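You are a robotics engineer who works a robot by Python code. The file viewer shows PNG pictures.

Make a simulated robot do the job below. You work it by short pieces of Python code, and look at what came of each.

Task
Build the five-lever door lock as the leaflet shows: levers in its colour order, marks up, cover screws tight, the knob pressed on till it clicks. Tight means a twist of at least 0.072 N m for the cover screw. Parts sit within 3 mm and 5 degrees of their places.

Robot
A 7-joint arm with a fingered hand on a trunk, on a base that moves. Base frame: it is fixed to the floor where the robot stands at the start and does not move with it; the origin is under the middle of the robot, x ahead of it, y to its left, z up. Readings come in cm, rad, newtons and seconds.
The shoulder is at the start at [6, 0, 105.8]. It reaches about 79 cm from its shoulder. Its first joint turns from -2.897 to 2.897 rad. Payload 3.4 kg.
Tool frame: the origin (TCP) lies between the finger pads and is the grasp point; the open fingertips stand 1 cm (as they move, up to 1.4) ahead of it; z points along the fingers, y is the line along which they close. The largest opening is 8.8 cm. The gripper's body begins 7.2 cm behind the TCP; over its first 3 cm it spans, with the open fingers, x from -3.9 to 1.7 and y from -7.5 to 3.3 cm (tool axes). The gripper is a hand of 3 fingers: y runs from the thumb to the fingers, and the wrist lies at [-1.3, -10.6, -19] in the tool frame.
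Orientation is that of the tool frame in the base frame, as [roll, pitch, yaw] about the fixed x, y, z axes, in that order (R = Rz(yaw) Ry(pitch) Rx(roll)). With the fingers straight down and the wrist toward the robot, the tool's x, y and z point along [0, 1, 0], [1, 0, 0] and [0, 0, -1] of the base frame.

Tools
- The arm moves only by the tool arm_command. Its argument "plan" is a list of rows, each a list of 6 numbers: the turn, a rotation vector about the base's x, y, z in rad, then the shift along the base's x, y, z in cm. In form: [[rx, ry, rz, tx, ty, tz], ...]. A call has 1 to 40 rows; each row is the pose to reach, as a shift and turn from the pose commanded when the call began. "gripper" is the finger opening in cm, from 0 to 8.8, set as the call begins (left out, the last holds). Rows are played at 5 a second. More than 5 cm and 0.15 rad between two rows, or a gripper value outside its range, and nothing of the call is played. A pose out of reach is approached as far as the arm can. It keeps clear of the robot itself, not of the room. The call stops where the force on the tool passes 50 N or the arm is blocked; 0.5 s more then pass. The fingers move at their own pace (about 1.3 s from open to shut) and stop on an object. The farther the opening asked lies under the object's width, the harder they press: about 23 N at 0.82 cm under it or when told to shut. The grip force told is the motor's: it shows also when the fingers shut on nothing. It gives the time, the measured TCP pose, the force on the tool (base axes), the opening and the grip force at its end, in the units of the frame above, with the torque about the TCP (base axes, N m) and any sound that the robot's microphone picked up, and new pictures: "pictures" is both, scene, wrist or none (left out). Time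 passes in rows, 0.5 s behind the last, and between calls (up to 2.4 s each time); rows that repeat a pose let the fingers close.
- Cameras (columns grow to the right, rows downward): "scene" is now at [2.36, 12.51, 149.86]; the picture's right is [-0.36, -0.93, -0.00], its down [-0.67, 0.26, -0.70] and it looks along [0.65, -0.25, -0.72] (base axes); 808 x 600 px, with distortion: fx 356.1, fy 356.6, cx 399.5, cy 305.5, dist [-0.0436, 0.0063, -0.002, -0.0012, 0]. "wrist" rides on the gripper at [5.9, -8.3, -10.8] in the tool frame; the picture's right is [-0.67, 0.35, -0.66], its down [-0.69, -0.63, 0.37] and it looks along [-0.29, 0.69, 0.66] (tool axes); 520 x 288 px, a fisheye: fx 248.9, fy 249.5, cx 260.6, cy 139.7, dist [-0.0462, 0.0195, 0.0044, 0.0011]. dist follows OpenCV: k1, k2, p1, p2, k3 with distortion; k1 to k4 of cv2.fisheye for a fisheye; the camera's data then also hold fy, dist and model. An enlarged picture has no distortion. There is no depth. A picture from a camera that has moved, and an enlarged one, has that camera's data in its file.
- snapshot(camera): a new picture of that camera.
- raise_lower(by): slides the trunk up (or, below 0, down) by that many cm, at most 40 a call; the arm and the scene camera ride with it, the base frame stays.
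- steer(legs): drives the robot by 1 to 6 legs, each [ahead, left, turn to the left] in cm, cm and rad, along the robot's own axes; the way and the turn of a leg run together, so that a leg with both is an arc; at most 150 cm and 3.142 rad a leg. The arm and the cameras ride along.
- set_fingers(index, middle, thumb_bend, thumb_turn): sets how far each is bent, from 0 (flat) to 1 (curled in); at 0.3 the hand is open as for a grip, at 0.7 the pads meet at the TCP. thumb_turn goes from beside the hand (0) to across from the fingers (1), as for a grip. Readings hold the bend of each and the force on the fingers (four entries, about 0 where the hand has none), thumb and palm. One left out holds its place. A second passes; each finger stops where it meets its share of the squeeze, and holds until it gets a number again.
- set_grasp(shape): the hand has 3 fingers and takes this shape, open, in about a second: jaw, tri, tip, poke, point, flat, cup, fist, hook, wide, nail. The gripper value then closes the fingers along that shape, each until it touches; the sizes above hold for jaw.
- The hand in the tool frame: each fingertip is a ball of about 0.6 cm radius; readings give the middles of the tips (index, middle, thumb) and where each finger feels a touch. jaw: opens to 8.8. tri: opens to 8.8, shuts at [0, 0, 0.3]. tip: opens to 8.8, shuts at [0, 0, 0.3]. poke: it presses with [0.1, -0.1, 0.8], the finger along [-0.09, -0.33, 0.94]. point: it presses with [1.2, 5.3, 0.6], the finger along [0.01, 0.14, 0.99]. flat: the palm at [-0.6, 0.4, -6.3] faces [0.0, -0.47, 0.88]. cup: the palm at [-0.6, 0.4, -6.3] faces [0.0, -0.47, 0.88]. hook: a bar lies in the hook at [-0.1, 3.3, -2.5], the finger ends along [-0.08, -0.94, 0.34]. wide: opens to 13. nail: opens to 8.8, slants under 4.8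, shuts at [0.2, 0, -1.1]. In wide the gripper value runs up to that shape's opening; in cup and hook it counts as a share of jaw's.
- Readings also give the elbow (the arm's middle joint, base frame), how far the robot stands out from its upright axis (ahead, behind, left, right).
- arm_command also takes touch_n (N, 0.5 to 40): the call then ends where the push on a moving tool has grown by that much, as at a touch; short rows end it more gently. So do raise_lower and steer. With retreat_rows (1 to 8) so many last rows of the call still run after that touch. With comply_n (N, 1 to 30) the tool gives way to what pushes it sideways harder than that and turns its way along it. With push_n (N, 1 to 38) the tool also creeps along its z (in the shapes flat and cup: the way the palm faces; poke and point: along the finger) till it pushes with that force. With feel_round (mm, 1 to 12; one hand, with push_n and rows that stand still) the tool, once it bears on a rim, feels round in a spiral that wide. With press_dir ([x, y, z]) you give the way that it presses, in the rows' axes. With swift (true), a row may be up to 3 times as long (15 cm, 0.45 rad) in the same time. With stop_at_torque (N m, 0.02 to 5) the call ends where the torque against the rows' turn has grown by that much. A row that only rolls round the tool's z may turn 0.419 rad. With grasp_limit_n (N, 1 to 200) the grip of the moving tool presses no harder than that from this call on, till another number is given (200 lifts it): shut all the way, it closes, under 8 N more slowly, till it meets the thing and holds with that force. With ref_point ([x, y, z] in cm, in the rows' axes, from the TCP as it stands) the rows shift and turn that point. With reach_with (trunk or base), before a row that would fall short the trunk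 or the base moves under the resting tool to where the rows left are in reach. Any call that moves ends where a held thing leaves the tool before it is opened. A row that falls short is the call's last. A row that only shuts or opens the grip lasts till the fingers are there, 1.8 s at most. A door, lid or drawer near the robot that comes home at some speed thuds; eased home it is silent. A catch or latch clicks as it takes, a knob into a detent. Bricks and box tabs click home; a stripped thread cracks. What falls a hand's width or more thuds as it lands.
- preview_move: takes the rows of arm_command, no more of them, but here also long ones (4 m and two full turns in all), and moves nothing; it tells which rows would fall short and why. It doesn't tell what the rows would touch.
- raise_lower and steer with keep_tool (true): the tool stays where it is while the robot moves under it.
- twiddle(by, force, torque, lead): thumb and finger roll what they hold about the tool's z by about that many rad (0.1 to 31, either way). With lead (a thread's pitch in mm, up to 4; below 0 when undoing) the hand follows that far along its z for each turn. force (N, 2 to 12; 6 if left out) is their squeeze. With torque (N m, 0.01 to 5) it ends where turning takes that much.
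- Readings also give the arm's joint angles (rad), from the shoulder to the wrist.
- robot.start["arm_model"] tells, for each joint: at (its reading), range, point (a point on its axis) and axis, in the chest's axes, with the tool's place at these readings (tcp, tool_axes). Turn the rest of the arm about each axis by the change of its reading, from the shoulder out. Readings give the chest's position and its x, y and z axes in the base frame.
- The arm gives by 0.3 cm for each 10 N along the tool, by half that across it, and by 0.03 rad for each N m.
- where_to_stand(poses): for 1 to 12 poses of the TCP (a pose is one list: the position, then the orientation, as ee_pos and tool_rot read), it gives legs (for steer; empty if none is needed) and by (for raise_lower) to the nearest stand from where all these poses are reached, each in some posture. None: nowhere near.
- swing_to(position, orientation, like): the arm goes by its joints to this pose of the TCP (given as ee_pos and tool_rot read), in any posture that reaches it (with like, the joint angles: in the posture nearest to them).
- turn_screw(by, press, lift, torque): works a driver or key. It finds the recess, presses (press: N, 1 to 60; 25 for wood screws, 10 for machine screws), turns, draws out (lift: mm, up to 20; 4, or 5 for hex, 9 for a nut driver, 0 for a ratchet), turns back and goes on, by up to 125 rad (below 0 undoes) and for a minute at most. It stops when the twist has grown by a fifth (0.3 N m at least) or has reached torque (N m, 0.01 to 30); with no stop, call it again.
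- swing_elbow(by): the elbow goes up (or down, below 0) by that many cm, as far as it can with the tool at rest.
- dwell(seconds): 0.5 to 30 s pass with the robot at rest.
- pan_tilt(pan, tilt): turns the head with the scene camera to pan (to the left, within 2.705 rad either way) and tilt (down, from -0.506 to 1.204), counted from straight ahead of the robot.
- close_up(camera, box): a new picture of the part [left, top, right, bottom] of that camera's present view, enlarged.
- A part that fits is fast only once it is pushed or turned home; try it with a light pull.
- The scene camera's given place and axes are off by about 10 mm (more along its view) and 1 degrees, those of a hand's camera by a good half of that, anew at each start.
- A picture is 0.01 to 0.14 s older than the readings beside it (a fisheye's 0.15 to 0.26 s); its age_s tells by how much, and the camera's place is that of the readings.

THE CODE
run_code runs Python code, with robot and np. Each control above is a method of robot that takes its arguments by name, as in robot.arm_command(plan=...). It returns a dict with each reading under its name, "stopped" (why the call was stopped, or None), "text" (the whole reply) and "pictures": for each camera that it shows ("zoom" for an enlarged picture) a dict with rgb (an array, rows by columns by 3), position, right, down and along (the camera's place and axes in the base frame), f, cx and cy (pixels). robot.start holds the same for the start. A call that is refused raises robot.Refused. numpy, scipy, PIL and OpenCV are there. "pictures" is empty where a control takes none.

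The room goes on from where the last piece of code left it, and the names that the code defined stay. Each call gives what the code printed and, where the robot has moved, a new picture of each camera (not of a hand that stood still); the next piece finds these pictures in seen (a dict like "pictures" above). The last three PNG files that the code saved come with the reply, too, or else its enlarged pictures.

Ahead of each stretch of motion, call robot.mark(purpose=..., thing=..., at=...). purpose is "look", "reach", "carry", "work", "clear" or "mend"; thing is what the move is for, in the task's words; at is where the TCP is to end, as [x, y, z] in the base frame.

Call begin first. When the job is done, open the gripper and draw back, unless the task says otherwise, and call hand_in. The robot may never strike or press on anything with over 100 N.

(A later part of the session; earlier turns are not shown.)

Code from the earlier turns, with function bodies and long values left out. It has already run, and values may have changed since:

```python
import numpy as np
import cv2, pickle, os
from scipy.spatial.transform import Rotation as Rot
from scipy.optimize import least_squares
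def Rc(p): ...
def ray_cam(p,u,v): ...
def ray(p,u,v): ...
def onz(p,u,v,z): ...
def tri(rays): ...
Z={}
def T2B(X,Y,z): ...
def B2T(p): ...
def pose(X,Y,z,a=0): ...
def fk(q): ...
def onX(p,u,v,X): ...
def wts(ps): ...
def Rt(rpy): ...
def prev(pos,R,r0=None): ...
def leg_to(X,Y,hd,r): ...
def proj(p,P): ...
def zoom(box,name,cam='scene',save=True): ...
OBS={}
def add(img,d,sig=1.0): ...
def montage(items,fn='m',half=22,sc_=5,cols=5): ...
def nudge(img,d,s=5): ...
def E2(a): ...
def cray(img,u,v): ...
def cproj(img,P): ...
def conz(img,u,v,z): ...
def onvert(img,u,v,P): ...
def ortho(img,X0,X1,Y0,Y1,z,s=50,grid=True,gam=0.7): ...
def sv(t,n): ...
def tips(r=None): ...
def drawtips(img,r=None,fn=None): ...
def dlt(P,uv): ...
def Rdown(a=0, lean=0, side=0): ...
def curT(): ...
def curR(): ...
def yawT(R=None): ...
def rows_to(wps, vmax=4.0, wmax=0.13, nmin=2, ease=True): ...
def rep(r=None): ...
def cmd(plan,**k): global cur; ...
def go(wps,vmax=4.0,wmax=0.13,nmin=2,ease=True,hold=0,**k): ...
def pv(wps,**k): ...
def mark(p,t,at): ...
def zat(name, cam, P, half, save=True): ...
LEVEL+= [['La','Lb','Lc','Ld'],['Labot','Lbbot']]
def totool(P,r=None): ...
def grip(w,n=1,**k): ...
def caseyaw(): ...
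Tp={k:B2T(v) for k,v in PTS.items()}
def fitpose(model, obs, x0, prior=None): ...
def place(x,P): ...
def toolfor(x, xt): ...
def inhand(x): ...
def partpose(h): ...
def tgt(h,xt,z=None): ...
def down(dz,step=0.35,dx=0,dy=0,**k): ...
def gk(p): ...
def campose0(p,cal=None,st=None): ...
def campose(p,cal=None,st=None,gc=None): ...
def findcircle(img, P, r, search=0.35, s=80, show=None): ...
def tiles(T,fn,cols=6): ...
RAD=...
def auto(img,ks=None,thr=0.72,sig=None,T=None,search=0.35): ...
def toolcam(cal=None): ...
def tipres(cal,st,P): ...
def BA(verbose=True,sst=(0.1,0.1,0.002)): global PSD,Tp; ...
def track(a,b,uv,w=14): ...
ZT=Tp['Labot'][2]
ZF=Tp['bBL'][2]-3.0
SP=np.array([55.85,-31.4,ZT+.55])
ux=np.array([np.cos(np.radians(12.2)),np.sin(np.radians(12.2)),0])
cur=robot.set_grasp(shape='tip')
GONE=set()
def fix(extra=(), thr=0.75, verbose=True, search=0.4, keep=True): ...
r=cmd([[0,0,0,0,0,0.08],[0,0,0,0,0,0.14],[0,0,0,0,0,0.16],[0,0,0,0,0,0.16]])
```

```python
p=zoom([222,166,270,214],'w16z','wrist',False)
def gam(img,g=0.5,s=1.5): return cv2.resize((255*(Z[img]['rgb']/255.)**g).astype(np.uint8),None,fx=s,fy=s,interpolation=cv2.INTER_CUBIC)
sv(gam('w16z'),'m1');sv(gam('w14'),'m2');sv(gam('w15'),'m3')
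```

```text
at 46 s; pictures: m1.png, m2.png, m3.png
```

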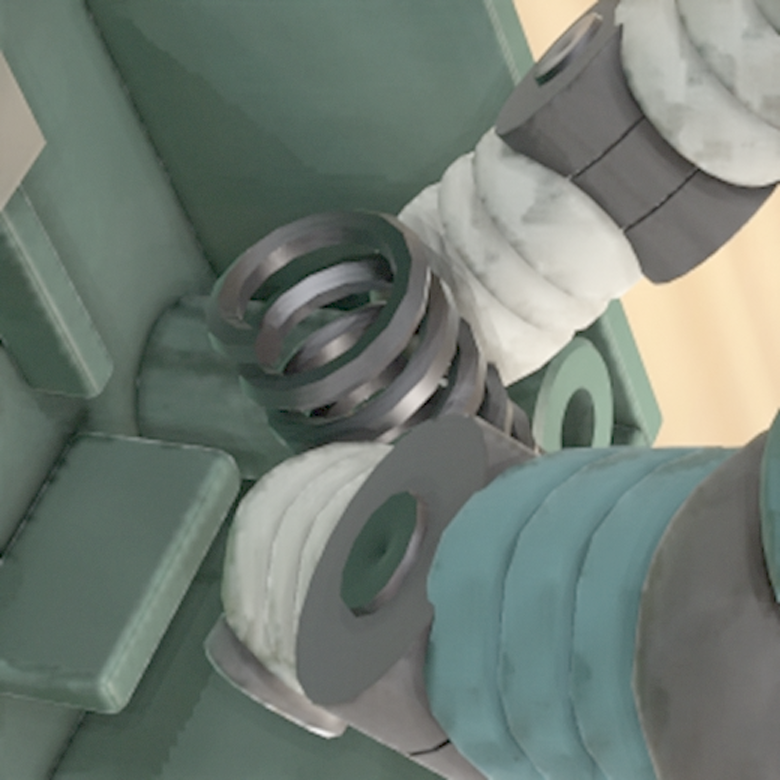

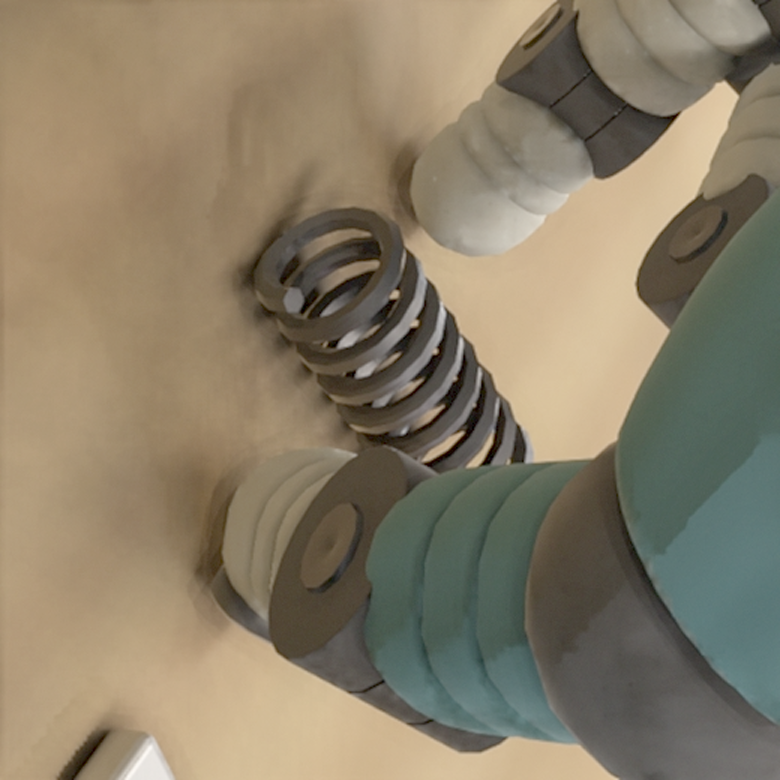

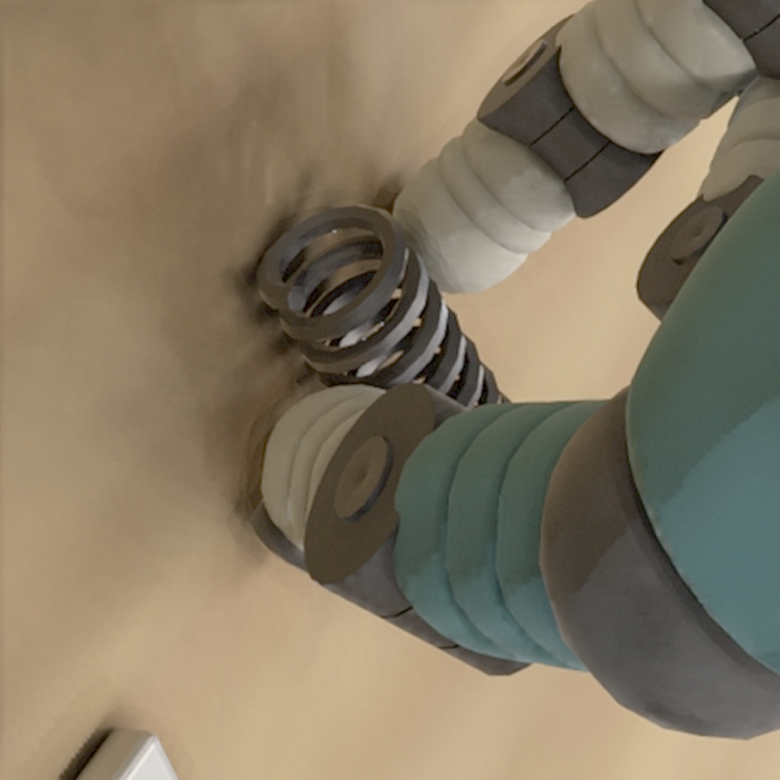

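```python
tc,Rtc=toolcam()
def tproj(img,Pt):
    q=(np.atleast_2d(Pt)-tc)@Rtc;p=Z[img];return np.c_[p['f']*q[:,0]/q[:,2]+p['cx'],p['f']*q[:,1]/q[:,2]+p['cy']]
def helix(x,t,rc=.465,pitch=.33,hand=1):
    # x: near-end centre (tool), tilt about y, tilt about z, phase
    A=Rot.from_euler('yz',x[3:5],degrees=True).as_matrix();w=hand*2*np.pi*t+x[5]
    return x[:3]+np.c_[-pitch*t,rc*np.cos(w),rc*np.sin(w)]@A.T
def fith(img,picks,x0,pri,hand):
    def res(x):
        out=[]
        for t0,u,v in picks:
            t=np.linspace(t0-.12,t0+.12,49);c=tproj(img,helix(x,t,hand=hand))*1.5;out.append(np.linalg.norm(c-[u,v],axis=1).min()/3)
        return np.r_[out,pri(x)]
    best=None
    for ph in np.linspace(0,6.28,8,endpoint=False):
        xx=np.array(x0,float);xx[5]=ph;r=least_squares(res,xx,loss='soft_l1',diff_step=1e-3)
        if best is None or r.cost<best.cost: best=r
    print(img,hand,best.x,best.cost);return best.x
def showh(img,x,hand,fn):
    t=gam(img);cv2.polylines(t,[(tproj(img,helix(x,np.linspace(0,8,400),hand=hand))*1.5*16).astype(np.int32)],False,(255,0,0),1,cv2.LINE_AA,4);sv(t,fn)
p=Z['w14'];endw=T2B(*(SP+1.3*ux));e14=(endw-p['ee'])@p['Rt'];ax14=T2B(*ux)@p['Rt'];print(e14,ax14,np.degrees(np.arctan2(-ax14[2],ax14[0])))
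pk14=[(0,293,300),(.12,268,280),(.27,290,240),(.42,345,219),(.55,385,240),(.63,392,270),(.76,365,312),(.88,325,330),(1.0,290,325),(1.3,310,270),(1.42,345,252),(1.65,410,285),(1.76,390,330),(1.88,350,357),(2.88,372,387),(3.88,392,413),(2.68,432,315),(3.68,452,347)]
H={}
for hand in(1,-1): H[hand]=fith('w14',pk14,[*e14,20,0,0],lambda x:np.r_[(x[:3]-e14)/.1,(x[3]-19.6)/1,x[4]/1],hand)
```

```text
[1.027 0.04  0.144] [ 0.939 -0.005 -0.343] 20.053086243369723
w14 1 [ 0.906 -0.005  0.193 18.749  0.554  1.914] 190.11751078108284
w14 -1 [ 1.104 -0.073  0.039 19.962 -0.544  2.476] 11.980244442053738
at 46 s; pictures: none, as the robot has not moved
```

```python
pk16=[(0,268,352),(.12,228,335),(.27,258,258),(.42,338,226),(.55,393,238),(.63,412,280),(.76,388,348),(.88,328,386),(1.0,272,390),(1.3,290,305),(1.42,350,275),(1.68,438,335),(1.76,408,398),(1.88,345,430),(2.68,466,375),(2.35,330,335)]
pc=np.array([0.09,0.02,0.33])
def pri(x):
    A=Rot.from_euler('yz',x[3:5],degrees=True).as_matrix();d=pc-x[:3];a=A[:,0]
    return np.r_[np.cross(d,a)/.06,(-d@a-1.0)/.15,x[4]/5]
x16=fith('w16z',pk16,[*H[-1][:3],20,0,0],pri,-1)
showh('w14',H[-1],-1,'m1');showh('w16z',x16,-1,'m2')
A=Rot.from_euler('yz',x16[3:5],degrees=True).as_matrix();ax=B2T(curR()@A[:,0]);e=B2T(np.array(cur['ee_pos'])+curR()@x16[:3]);print('near end',e,'axis',ax,'far end',e-2.64*ax)
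print('tail',B2T(conz('w16',135,212,ZF+1.2)),B2T(conz('w16',180,147,ZF+1.2)),'stop',B2T(conz('w16',200,350,ZF+1.2)),B2T(conz('w16',241,259,ZF+1.2)))
```

```text
w16z -1 [ 1.232 -0.106 -0.131 20.973 -1.374  3.095] 11.943619389409085
near end [ 57.252 -18.821  93.169] axis [-0.016  0.988 -0.155] far end [ 57.294 -21.429  93.578]
tail [ 56.737 -18.909  91.025] [ 58.099 -18.956  91.025] stop [ 56.503 -21.945  91.025] [ 58.189 -21.751  91.025]
at 46 s; pictures: m1.png, m2.png
```

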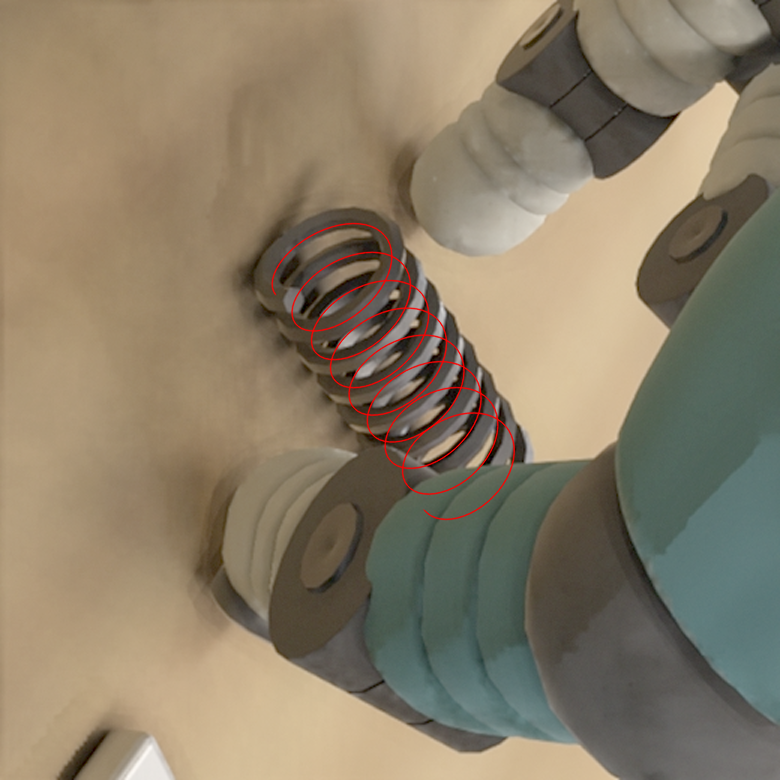

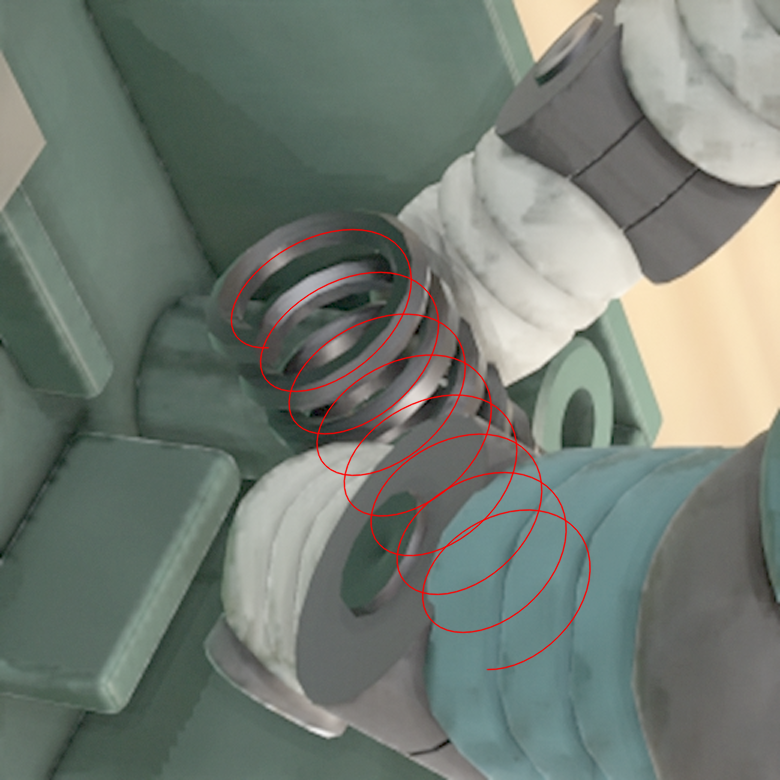

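```python
T0=curT()
wp=[(T0+[0.16,-0.35,-0.9],None),(T0+[0.16,-0.35,-1.95],None)]
pv(wp+[(T0+[0.16,0.07,-1.95],None),(T0+[0.16,0.0,-2.5],None)],vmax=.5)
go(wp,vmax=0.35,touch_n=2.5)
v=fix()
p=zat('w17','wrist',curT()+[0,0.5,-.5],45)
```

```text
8 every row is in reach
fingertips at the last pose, as now bent (base frame): [[52.2, -33.3, 90.7], [51.4, -31.3, 95.3], [50.3, -32.9, 90.8]]
t 48.5 T [ 57.627 -20.258  91.45 ] yaw -0.55 tilt [  0.16 -28.62] F [-0.1  0.2  0.7] w 0.37 g 3.4 stop None
   q [-1.714, -0.099, -2.349, 2.433, 0.054, -0.169, -0.902] elbow [ 29.   -0.8 131.7] chest z 105.76 tips [[0.13, 1.07, 0.35], [-0.72, -0.29, -4.47], [0.06, -1.03, 0.3]] ff [4.4, 0.1, 0.0, 0.1, 4.1, 0.2]
    touch: [[0.07, 0.63, 0.42], -, [-0.01, -0.53, 0.31]] | joints allow a turn about the tool's z of: [6.109, 0.0]
fix [('pinL', 0.0), ('small', 0.2)] T [ 57.543 -20.314  91.609] read [ 57.627 -20.258  91.45 ] yaw -0.44 sd [0.02 0.02 0.02]
at 48 s; pictures: scene, wrist, w17.png
```

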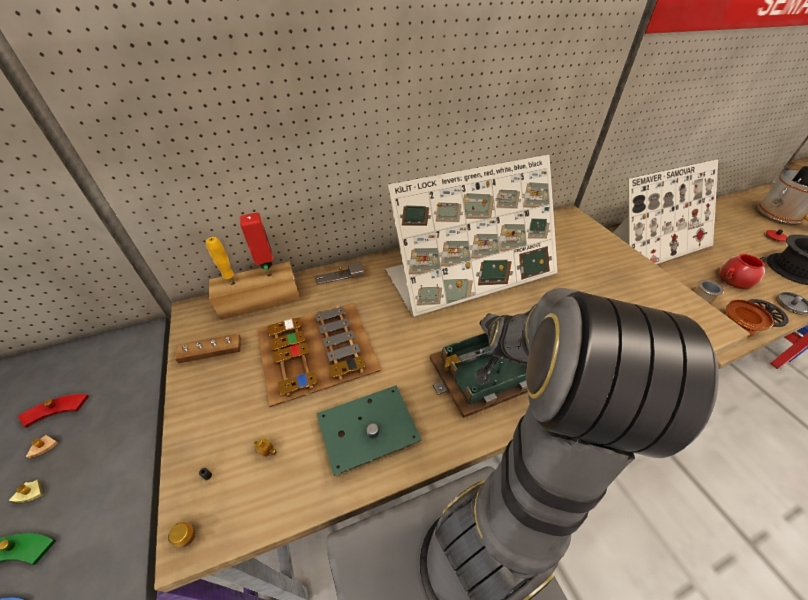

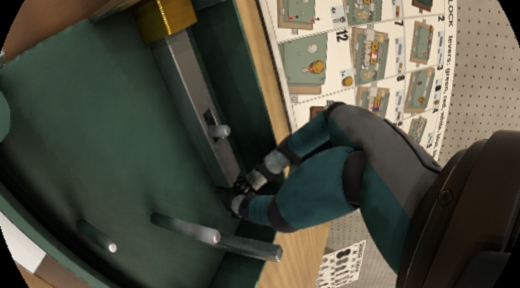

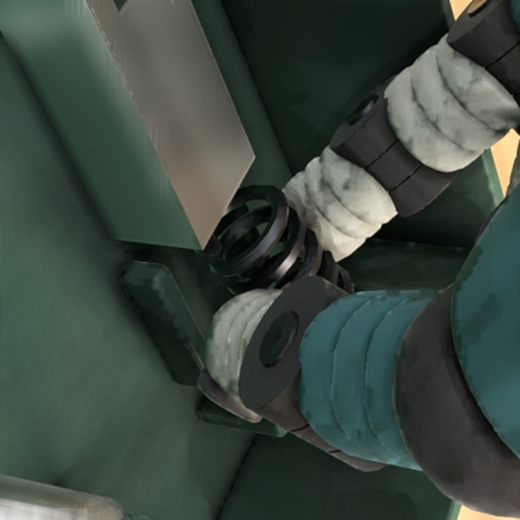

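```python
print('tail before',B2T(conz('w17',203,249,ZF+1.2)),B2T(conz('w17',255,159,ZF+1.2)))
mark('work','latch',curT()+[0,0.42,0])
go([(curT()+[-0.03,0.42,0],None)],vmax=0.15,ease=False)
v=fix()
p=zat('w18','wrist',curT()+[0,0.5,-.5],45)
p=zat('w18b','wrist',Tp['pinL'],40)
```

```text
tail before [ 56.708 -18.943  91.025] [ 58.068 -18.975  91.025]
t 49.6 T [ 57.564 -19.913  91.55 ] yaw -0.55 tilt [  0.16 -28.62] F [ 0.5 -1.1  0.2] w 0.35 g 3.0 stop None
   q [-1.724, -0.089, -2.347, 2.442, 0.07, -0.173, -0.906] elbow [ 28.9  -0.3 131.4] chest z 105.78 tips [[0.13, 1.07, 0.35], [-0.72, -0.29, -4.47], [0.06, -1.03, 0.3]] ff [4.9, 0.1, 0.1, 0.1, 4.0, 0.1]
    touch: [[0.14, 0.64, 0.38], -, [-0.09, -0.51, 0.26]] | joints allow a turn about the tool's z of: [6.109, -3.491]
fix [('pinL', 0.3), ('piv', 0.6), ('small', 0.4)] T [ 57.59  -20.001  91.622] read [ 57.564 -19.913  91.55 ] yaw -0.47 sd [0.01 0.02 0.02]
at 50 s; pictures: scene, wrist, w18.png, w18b.png
```

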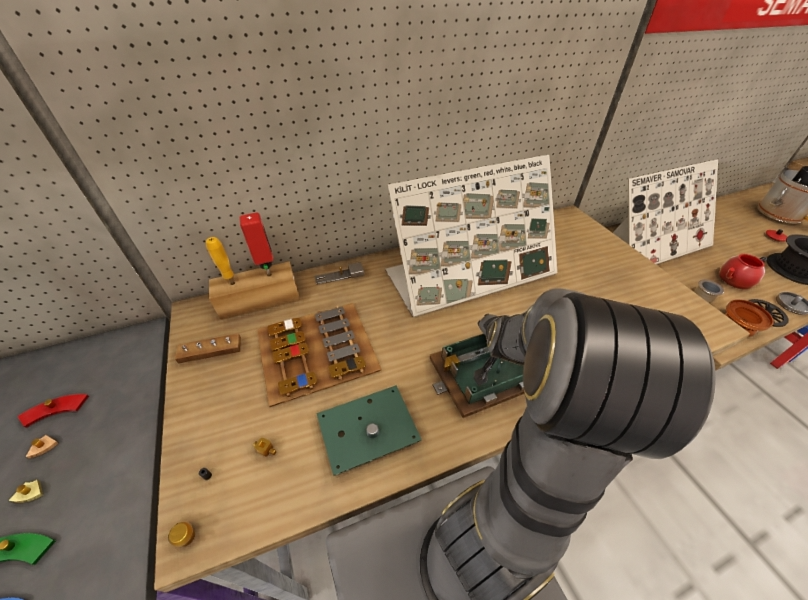

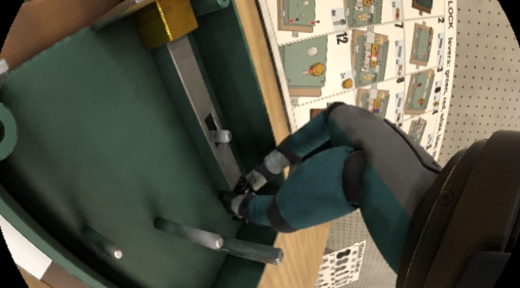

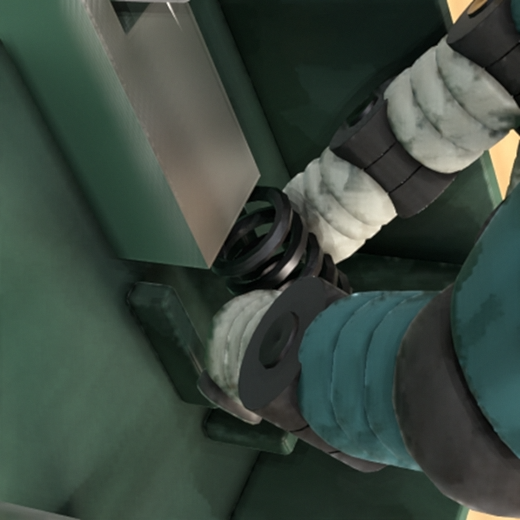

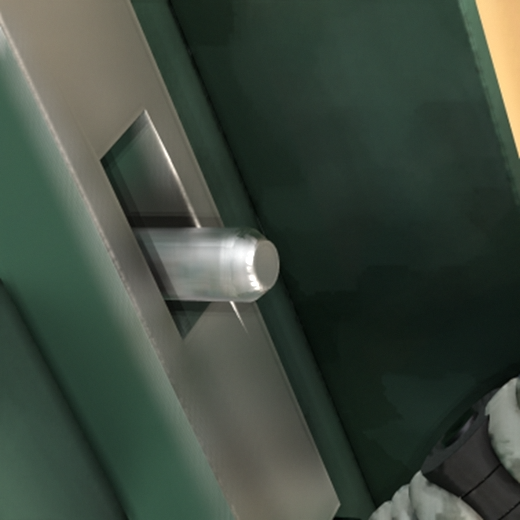

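```python
print('tail',B2T(conz('w18',209,268,ZF+1.2)),B2T(conz('w18',261,175,ZF+1.2)),B2T(conz('w18',119,257,ZF)),'before bottom',B2T(conz('w17',113,239,ZF)))
print('slot',B2T(conz('w18b',185,340,ZF+1.2)),B2T(conz('w18b',100,160,ZF+1.2)),B2T(conz('w18b',146,108,ZF+1.2)),Tp['pinL'])
```

```text
tail [ 56.723 -18.903  91.025] [ 58.118 -18.928  91.025] [ 56.749 -18.95   89.825] before bottom [ 56.737 -19.     89.825]
slot [ 57.105 -15.933  91.025] [ 57.094 -14.128  91.025] [ 57.812 -14.131  91.025] [ 57.458 -15.402  91.84 ]
at 50 s; pictures: none, as the robot has not moved
```

```python
T0=curT()
go([(T0+[-0.06,0.18,0],None)],vmax=0.1,ease=False,hold=1)
mark('carry','spring',T0+[-0.08,0.03,-0.5])
T1=T0+[-0.06,0.18,0]
d=T2B(-0.02,-0.13,0)
cmd([[0,0,0,float(d[0]),float(d[1]),-0.02]]+[[0,0,0,float(d[0]),float(d[1]),-0.14*i] for i in range(1,6)],touch_n=2)
v=fix()
p=zat('w19','wrist',curT()+[0,0.5,-.5],45)
p=zat('w19b','wrist',Tp['pinL'],40)
```

```text
t 50.6 T [ 57.54  -19.816  91.69 ] yaw -0.55 tilt [  0.16 -28.62] F [-0.1 -1.3 -0.1] w 0.34 g 3.5 stop None
   q [-1.6, -0.094, -2.218, 2.447, 0.145, -0.175, -0.984] elbow [ 28.9  -0.1 131.3] chest z 105.75 tips [[0.13, 1.07, 0.35], [-0.72, -0.29, -4.47], [0.06, -1.03, 0.3]] ff [3.7, 0.1, 0.0, 0.1, 3.7, 0.1]
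    touch: [[0.14, 0.61, 0.41], -, [0.07, -0.45, 0.31]] | joints allow a turn about the tool's z of: [6.109, -3.665]
t 52.0 T [ 57.591 -19.814  91.33 ] yaw -0.33 tilt [  0.33 -28.57] F [-2.1 -1.2 -0.6] w 0.34 g 2.6 stop stopped in row 5: the force on the tool changed by as much as was asked; the commanded pose now lies on the row's line, as far along as the tool got
   q [-1.611, -0.112, -2.232, 2.447, 0.157, -0.185, -1.007] elbow [ 29.   -0.6 131.5] chest z 105.75 tips [[0.15, 0.89, 0.33], [-0.72, -0.29, -4.47], [0.06, -1.03, 0.3]] ff [6.6, 0.0, 0.2, 0.0, 4.4, 0.0]
    touch: [[0.07, 0.55, 0.38], -, [0.06, -0.56, 0.37]] | joints allow a turn about the tool's z of: [6.109, -3.665] | stopped in row 5: the force on the tool changed by as much as was asked; the commanded pose now lies on the row's line, as far along as the tool got
fix [('pinL', 0.7), ('piv', 0.5), ('small', 0.2)] T [ 57.504 -19.841  91.296] read [ 57.591 -19.814  91.33 ] yaw -0.44 sd [0.01 0.02 0.02]
at 52 s; pictures: scene, wrist, w19.png, w19b.png
```

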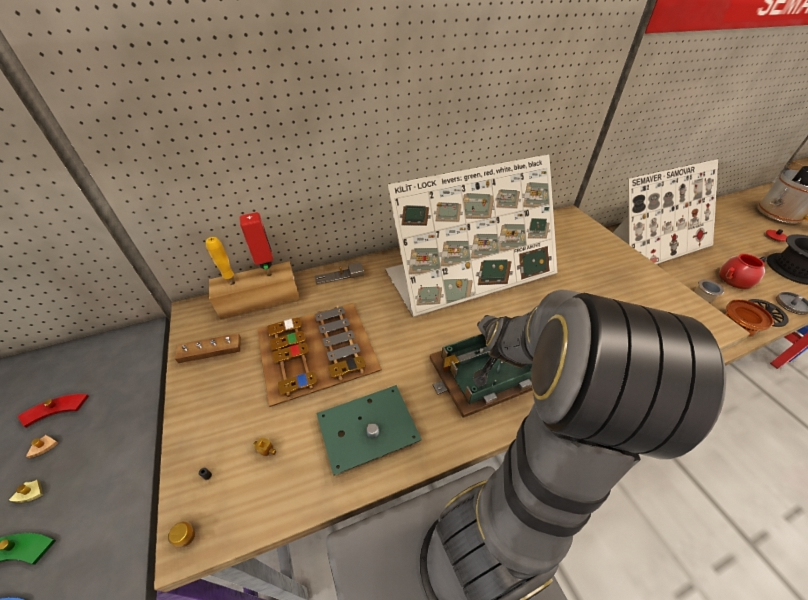

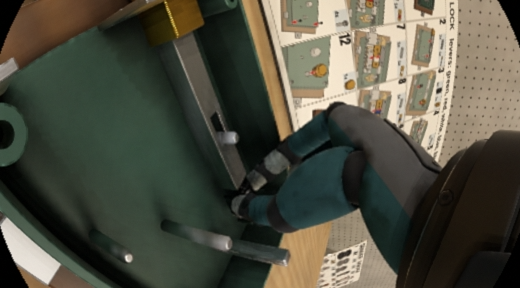

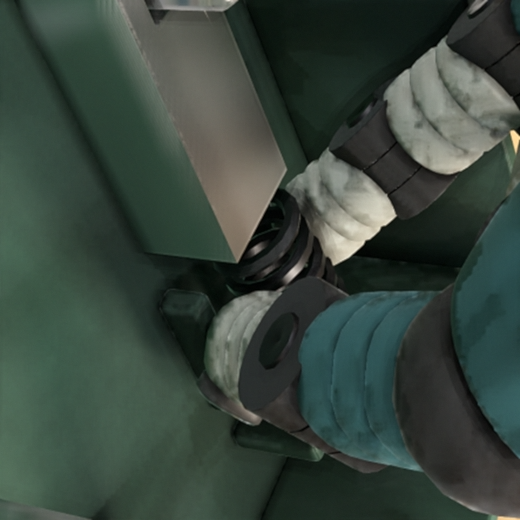

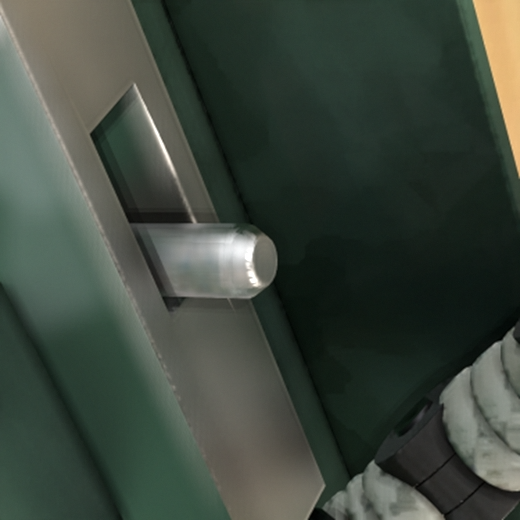

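```python
print('slot',B2T(conz('w19b',172,313,ZF+1.2)),B2T(conz('w19b',90,134,ZF+1.2)),'tail',B2T(conz('w19',237,263,ZF+1.2)))
mark('clear','spring',curT()+[0,1,3])
d=T2B(-0.05,-0.08,0)
cmd([[0,0,0,float(d[0]),float(d[1]),0.08]],gripper=1.5)
p=zat('w20','wrist',curT()+[0,0.5,-.5],45)
```

```text
slot [ 57.11  -15.69   91.025] [ 57.09  -13.93   91.025] tail [ 56.714 -18.7    91.025]
t 52.9 T [ 57.368 -19.827  91.43 ] yaw -0.44 tilt [  0.16 -28.62] F [-3.7 -0.6  1.4] w 0.7 g 0.1 stop None
   q [-1.592, -0.105, -2.218, 2.449, 0.136, -0.182, -0.986] elbow [ 28.7  -0.5 131.5] chest z 105.75 tips [[0.1, 1.13, 0.38], [-0.72, -0.29, -4.47], [-0.08, -1.41, 0.34]] ff [3.5, 0.1, 0.0, 0.0, 0.1, 0.1]
    touch: [[0.42, 2.72, -1.94], -, -] | joints allow a turn about the tool's z of: [6.109, -3.491]
at 53 s; pictures: scene, wrist, w20.png
```

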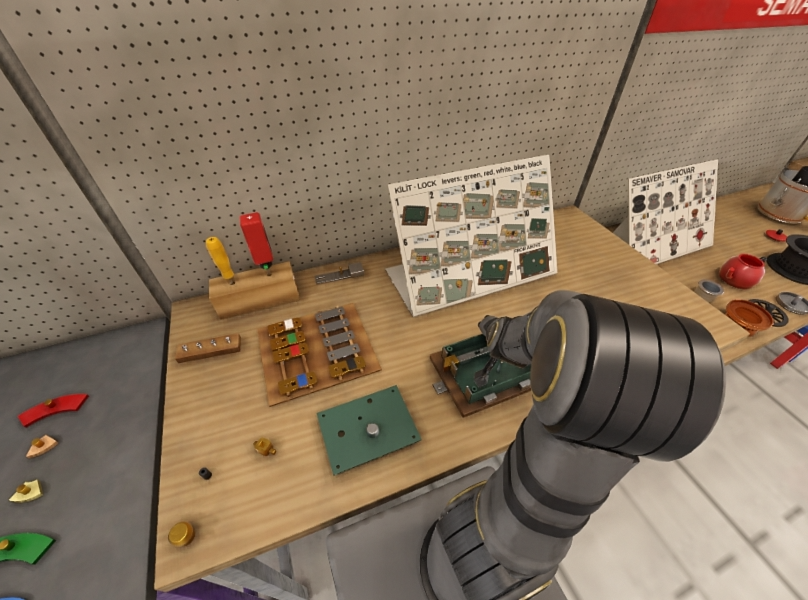

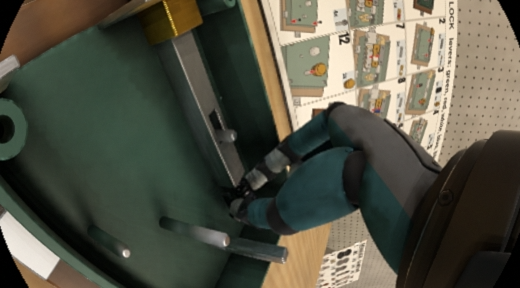

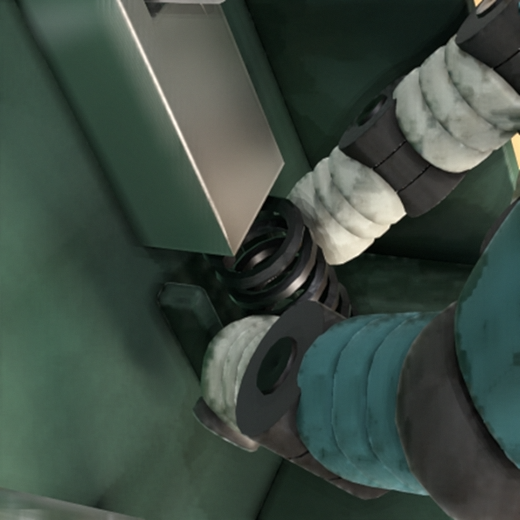

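```python
print(Tp['foll'],Tp['bush'],PSD['foll'])
sv(np.hstack([ortho('s1_foll',52,57.5,26.5,32,ZT+1.8,s=75),ortho('s1_foll',52,57.5,26.5,32,ZT+1.0,s=75)]),'o1')
sv(np.hstack([ortho('s1_foll',51.5,55.5,37,41,ZT+2.0,s=100),ortho('s1_foll',51.5,55.5,37,41,ZT,s=100)]),'o2')
RF=Rdown(-51)
wp=[(curT()+[-0.3,1.0,2.2],None),(curT()+[0,3.5,6.5],Rdown(-5,0,-22)),((61,3,101),Rdown(-28,0,-5)),((56,24,98.5),RF),((54.7,29.4,94.5),RF)]
pv(wp)
```

```text
[54.599 29.383 90.029] [53.293 39.132 90.213] [0.135 0.106 0.114]
18 every row is in reach
fingertips at the last pose, as now bent (base frame): [[60.7, 14.6, 94.2], [59.4, 15.5, 99.1], [59.5, 16.9, 94.3]]
at 53 s; pictures: scene, wrist, o1.png, o2.png
```

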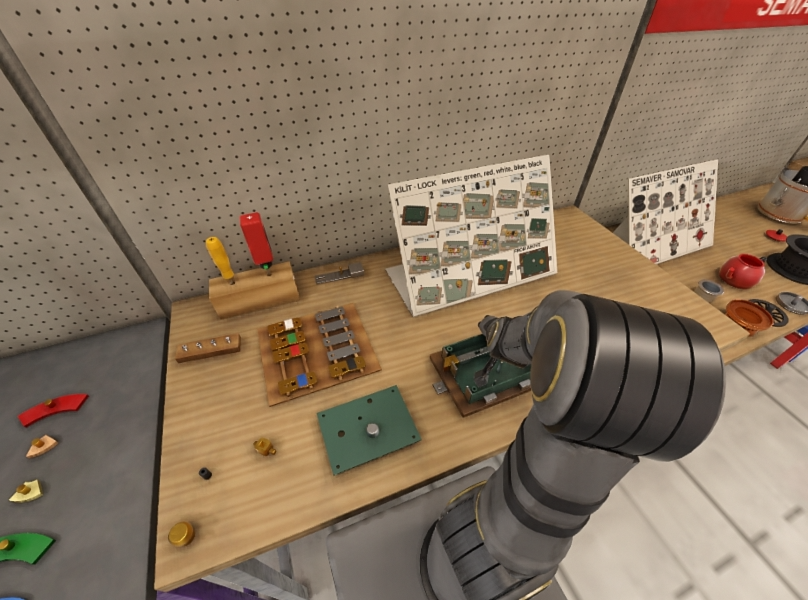

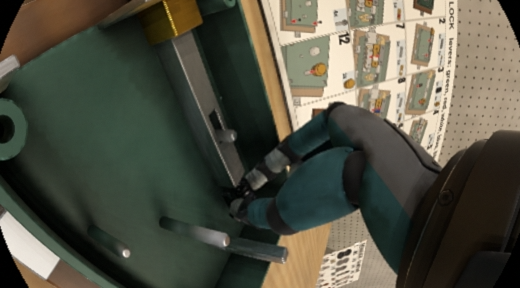

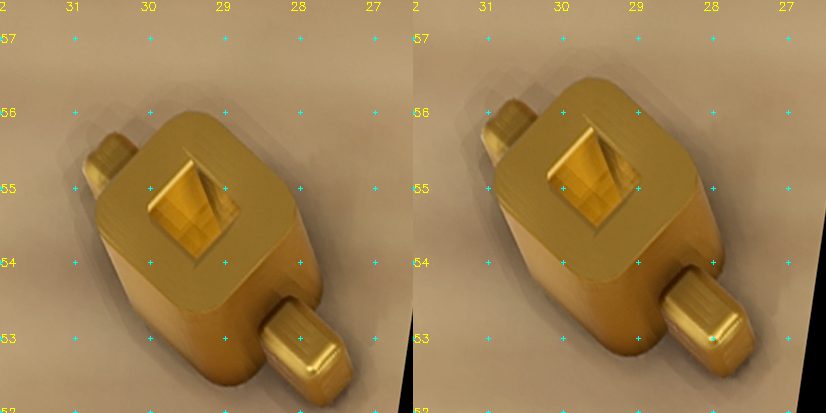

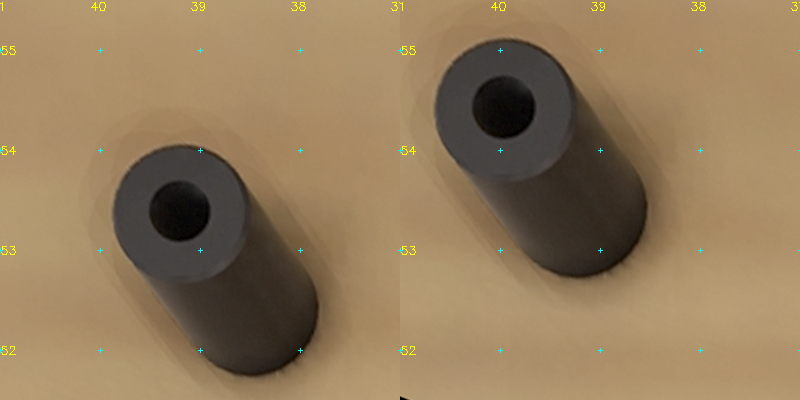

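```python
RF=Rdown(-48.5)
go([(curT()+[-0.3,1.0,2.2],None),(curT()+[0,3.0,5.5],Rdown(-4,0,-23))],vmax=2)
mark('reach','follower',(54.6,29.4,89.9))
go([((61,3,101),Rdown(-28,0,-5)),((56,24,98.5),RF),((54.65,29.4,93.5),RF)],gripper=3.8)
p=zoom([430,318,560,415],'s21c');print(auto('s21c'))
p=zat('w21','wrist',Tp['foll']+[0,0,-.8],45)
p=zat('s21','scene',Tp['foll']+[0,0,1],40)
```

```text
t 56.0 T [ 57.347 -16.868  97.01 ] yaw -3.71 tilt [ -1.47 -22.32] F [-0.3  0.   0. ] w 1.76 g 0.0 stop None
   q [-0.834, -0.607, -1.244, 2.41, 1.684, -0.536, -2.609] elbow [ 18.8  -8.5 127.8] chest z 105.78 tips [[0.03, 1.33, 0.24], [-0.66, -0.26, -4.04], [-0.03, -1.3, 0.18]] ff [0.0, 0.0, 0.1, 0.0, 0.0, 0.2]
    joints allow a turn about the tool's z of: [6.109, -0.175]
t 60.4 T [54.822 29.503 93.43 ] yaw -48.68 tilt [-0.03 -0.14] F [ 0.1  0.4 -0.5] w 3.7 g 0.0 stop None
   q [-1.372, 0.375, -0.428, 1.895, 2.615, -1.127, -1.054] elbow [ 30.   16.2 129.1] chest z 105.65 tips [[0.04, 2.4, 0.32], [-0.66, -0.26, -4.04], [0.0, -2.64, 0.27]] ff [0.0, 0.1, 0.1, 0.0, 0.0, 0.1]
    joints allow a turn about the tool's z of: [4.363, -1.222]
['bBL', 'bBR', 'bFL', 'bFR', 'piv', 'small']
at 60 s; pictures: scene, wrist, s21c.png, w21.png, s21.png
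```

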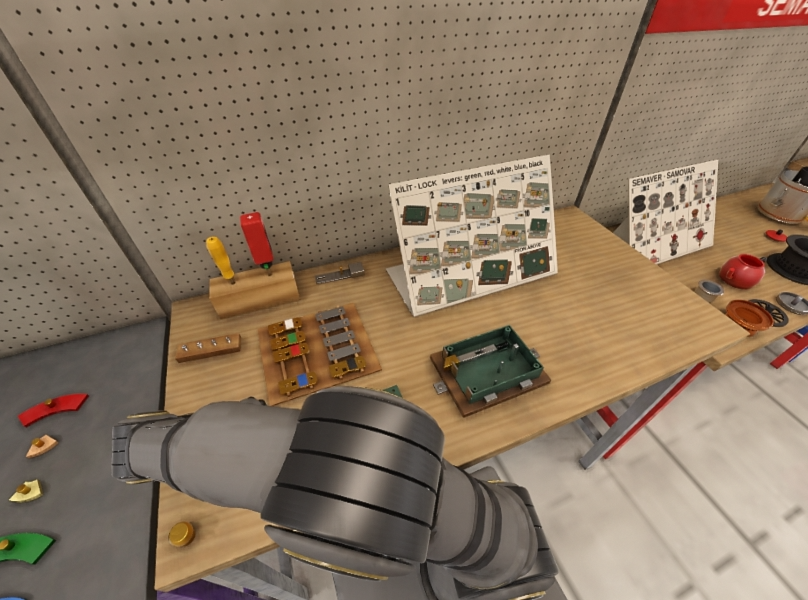

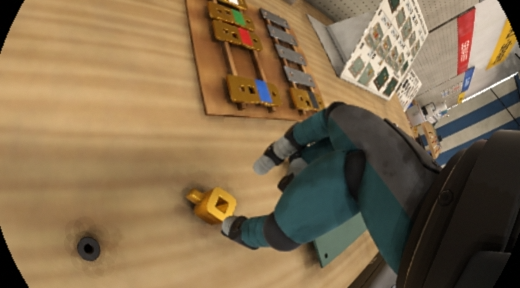

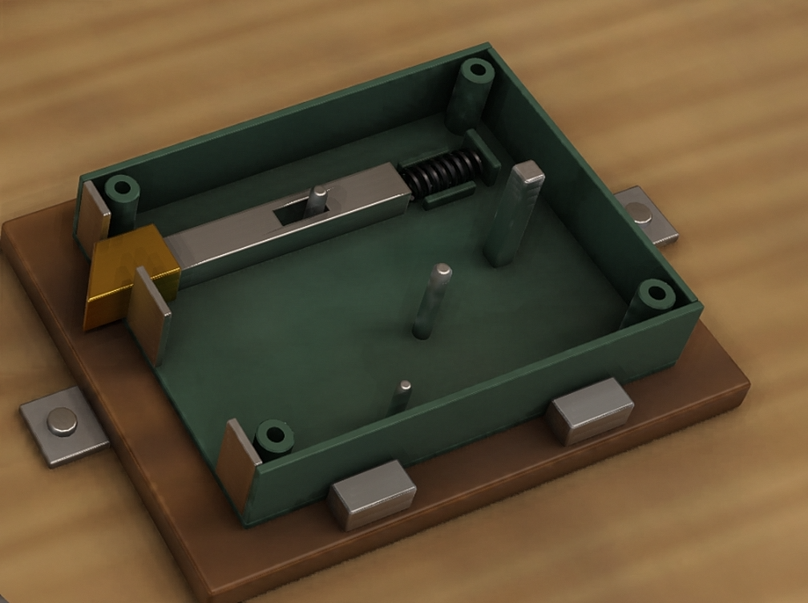

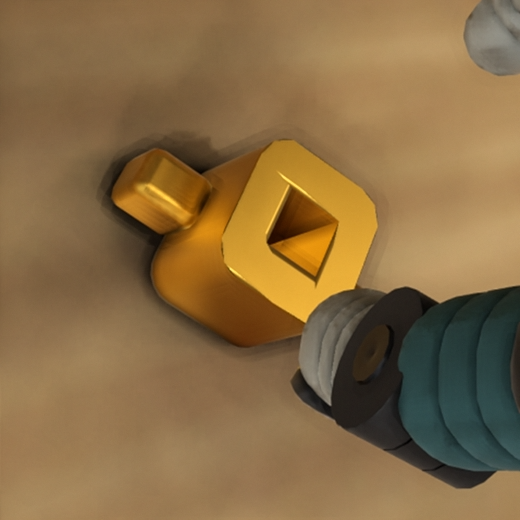

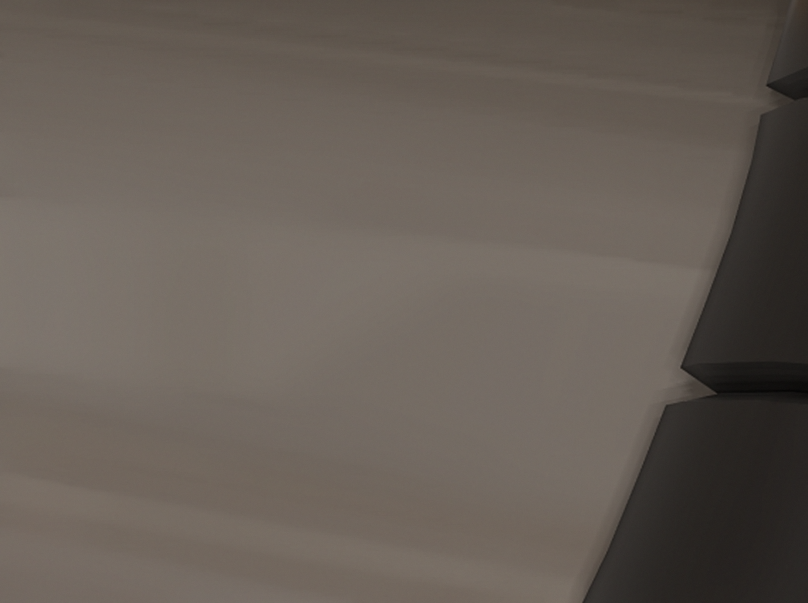

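```python
RAD.update({k:.35 for k in('Wp','Gp','Rp','Bp','Kp')});RAD.update({'S%d%s'%(i,s):.375 for i in(1,2,3,4) for s in 'lr'});RAD['bush']=.31
T=[];print(auto('s1_rack',[k for k in RAD if k[0] in'WGRBKS'],T=T,thr=.6),auto('s1_foll',['bush'],T=T));tiles(T,'m1',7)
v=fix(search=.5)
add('w21',dict(F1=(291,183),F2=(340,221),F3=(316,283),F4=(265,243)),2.5)
add('s1_foll',dict(F1=(646,148),F2=(684,169),F3=(657,212),F4=(616,190)),1.5)
LEVEL.append(['F1','F2','F3','F4'])
for k in [k for k in OBS if k[1]=='foll']: del OBS[k]
BA();v=fix(keep=False)
for k in('F1','F2','F3','F4','bush','sq'): print(k,Tp[k])
sv(np.hstack([ortho(i,52.5,57,27,31.5,Tp['F1'][2],s=90) for i in('s1_foll','w21')]),'o1')
```

```text
['Wp', 'Gp', 'Rp', 'Bp', 'Kp', 'S1l', 'S1r', 'S2l', 'S2r', 'S3l', 'S3r', 'S4l', 'S4r'] ['bush']
fix [('cFL', 1.6), ('Kp', 1.9), ('bush', 2.2)] T [54.618 29.207 93.309] read [54.822 29.503 93.43 ] yaw -48.47 sd [0.02 0.02 0.04]
BA rms 0.59 bad [('w1_rack', 'S2r', [-3.1, -0.4])]
scene [ 0.21  -0.084  0.262] [ 0.28  -0.197 -0.289] sd [0.072 0.078 0.072] [0.112 0.098 0.105]
wrist [ 0.292  0.125 -0.14 ] [ 0.275 -0.433 -0.728] sd [0.082 0.069 0.077] [0.042 0.043 0.064]
stands {1: array([0., 0., 0.]), 0: array([-0.01 , -0.003, -0.   ])}
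w1_case corr [ 0.017  0.037 -0.012] [-0.043 -0.04   0.033] by TCP [-0.044 -0.121 -0.087]
w3 corr [-0.006  0.001 -0.029] [-0.045 -0.042  0.046] by TCP [-0.007 -0.119  0.163]
w2_case corr [0.004 0.004 0.042] [-0.02   0.071 -0.063] by TCP [ 0.054  0.159 -0.055]
w7a corr [-0.004 -0.004  0.023] [-0.013  0.024 -0.028] by TCP [ 0.008 -0.003 -0.025]
w6b corr [0.001 0.009 0.006] [-0.045  0.01   0.003] by TCP [-0.058 -0.027 -0.122]
r103_bBL corr [ 0.026 -0.06  -0.111] [0.006 0.007 0.046] by TCP [-0.084  0.068 -0.056]
r106_pinL corr [-0.    -0.011 -0.001] [ 0.025 -0.036 -0.015] by TCP [ 0.078 -0.07  -0.014]
w5a corr [-0.059 -0.029  0.043] [ 0.006 -0.076  0.176] by TCP [0.021 0.018 0.101]
r104_pinL corr [0.013 0.013 0.003] [-0.053  0.043 -0.038] by TCP [ 0.04   0.07  -0.257]
r105_pinL corr [ 0.003  0.005 -0.005] [-0.059 -0.085 -0.032] by TCP [-0.05  -0.01  -0.117]
w12a corr [ 0.005 -0.001  0.059] [0.141 0.059 0.039] by TCP [-0.024  0.043 -0.038]
w10a corr [-0.055  0.011  0.031] [ 0.014  0.055 -0.054] by TCP [-0.121  0.032 -0.031]
w9a corr [ 0.011  0.018 -0.003] [-0.079 -0.005 -0.041] by TCP [ 0.129  0.042 -0.091]
w8a corr [ 0.005  0.003 -0.019] [ 0.015  0.124 -0.006] by TCP [ 0.065  0.133 -0.05 ]
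r101_bBR corr [-0.033 -0.003  0.024] [-0.012 -0.162  0.005] by TCP [ 0.04  -0.172 -0.046]
r107_Kp corr [-0.006 -0.015 -0.002] [ 0.022 -0.044  0.043] by TCP [0.202 0.063 0.081]
fix [('cFL', 0.7), ('Kp', 0.5), ('bush', 0.6)] T [54.677 29.374 93.366] read [54.822 29.503 93.43 ] yaw -48.64 sd [0.02 0.02 0.03]
F1 [55.268 29.462 89.988]
F2 [54.565 28.801 89.987]
F3 [53.855 29.412 89.987]
F4 [54.58  30.104 89.991]
bush [53.392 39.342 89.963]
sq [ 54.003 -20.508  94.592]
at 60 s; pictures: m1.png, o1.png
```

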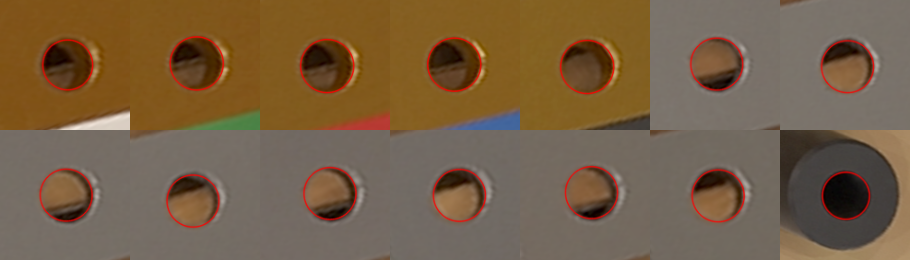

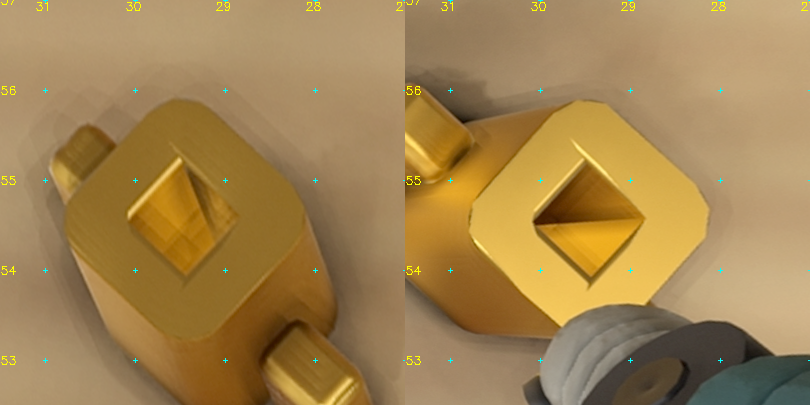

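```python
Fc=np.mean([Tp[k] for k in('F1','F2','F3','F4')],0);RF=Rdown(-44.5)
go([((Fc[0],Fc[1],91.3),RF),((Fc[0],Fc[1],Fc[2]-0.25),RF)],vmax=1.2)
grip(0.0,grasp_limit_n=8)
v=fix()
p=zat('w22','wrist',Fc+[0,0,-.6],45)
```

```text
t 61.7 T [54.589 29.447 89.96 ] yaw -44.50 tilt [-0.14 -0.27] F [ 0.2  0.9 -0.1] w 3.7 g 0.0 stop None
   q [-1.361, 0.429, -0.403, 1.955, 2.574, -1.0, -1.026] elbow [ 30.   17.1 128. ] chest z 105.65 tips [[0.04, 2.4, 0.32], [-0.66, -0.26, -4.04], [0.0, -2.64, 0.27]] ff [0.0, 0.1, 0.0, 0.1, 0.0, 0.0]
    joints allow a turn about the tool's z of: [4.538, -1.396]
t 63.2 T [54.582 29.434 89.93 ] yaw -44.50 tilt [-0.14 -0.27] F [-0.3 -0.7  0. ] w 2.05 g 8.0 stop None
   q [-1.361, 0.429, -0.403, 1.955, 2.574, -0.998, -1.026] elbow [ 30.1  17.2 128.1] chest z 105.65 tips [[0.06, 1.35, 0.27], [-0.7, -0.29, -4.17], [-0.03, -1.59, 0.21]] ff [6.8, 0.0, 0.0, 0.0, 6.8, 0.0]
    mean force: [0.0, 0.08, 0.16] | touch: [[0.11, 1.02, 0.33], -, [-0.07, -1.23, 0.25]] | joints allow a turn about the tool's z of: [4.538, -1.396]
fix [('cFL', 1.0), ('Gp', 0.6), ('Rp', 0.1), ('bush', 1.2)] T [54.57  29.403 89.853] read [54.582 29.434 89.93 ] yaw -44.47 sd [0.02 0.02 0.03]
at 63 s; pictures: scene, wrist, w22.png
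```

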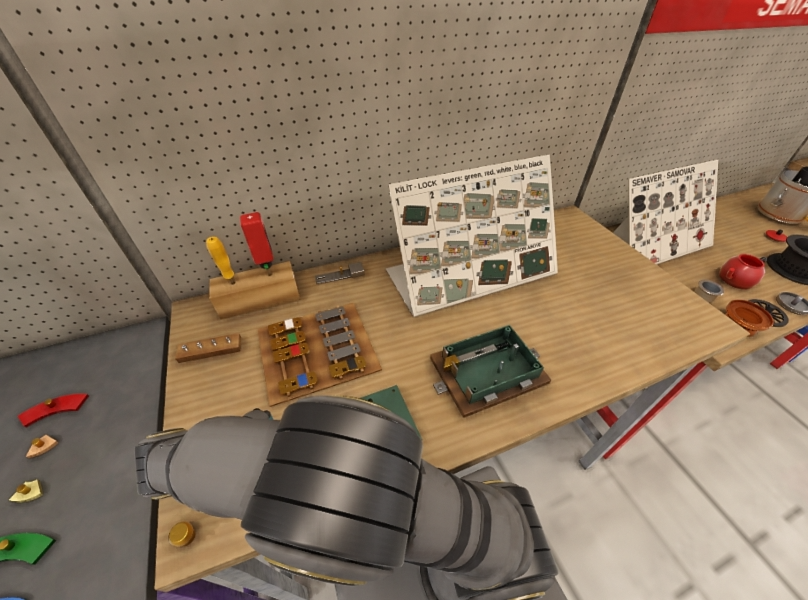

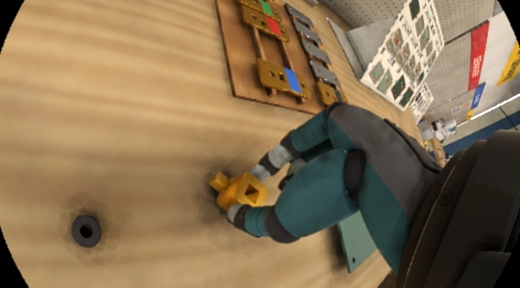

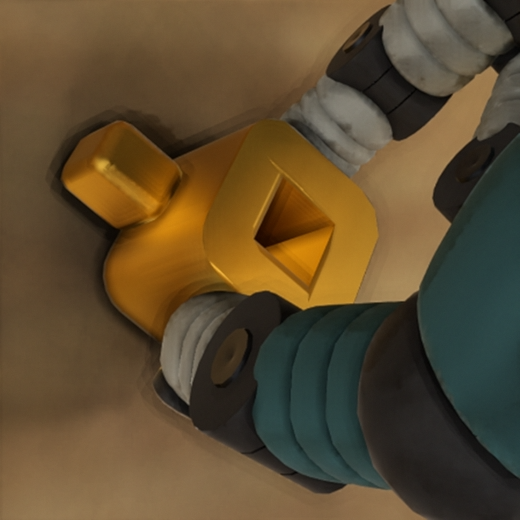

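```python
GONE.add('x')
sq=Tp['sq'];RF2=Rdown(-90)
wp=[(curT()+[0,0,4],None),((57,10,100),Rdown(-60)),((54.6,-16,99.5),Rdown(-87)),((sq[0],sq[1],96.9),RF2)]
pv(wp)
mark('carry','follower',(sq[0],sq[1],92))
go(wp)
v=fix()
p=zat('w23','wrist',curT()+[0,0,-1.2],45)
p=zat('s23','scene',curT()+[0,0,-1.5],30)
```

```text
18 every row is in reach
fingertips at the last pose, as now bent (base frame): [[47.5, -34.0, 96.6], [47.1, -32.2, 101.1], [48.1, -31.1, 96.7]]
t 68.2 T [ 54.149 -20.344  96.87 ] yaw -89.71 tilt [-0.12  0.26] F [-0.2  0.  -1.7] w 1.99 g 7.7 stop None
   q [-0.913, 0.019, -1.395, 2.21, 2.321, -0.782, -1.501] elbow [ 29.    2.8 131.6] chest z 105.62 tips [[0.04, 1.38, 0.34], [-0.71, -0.2, -4.84], [-0.03, -1.59, 0.21]] ff [6.9, 0.1, 0.0, 0.0, 6.9, 0.0]
    touch: [[-0.02, 1.03, 0.29], -, [0.03, -1.24, 0.23]] | joints allow a turn about the tool's z of: [5.061, -1.396]
fix [('bBR', 0.7), ('pinL', 1.8), ('piv', 1.5)] T [ 54.114 -20.403  96.923] read [ 54.149 -20.344  96.87 ] yaw -89.70 sd [0.02 0.02 0.03]
at 68 s; pictures: scene, wrist, w23.png, s23.png
```

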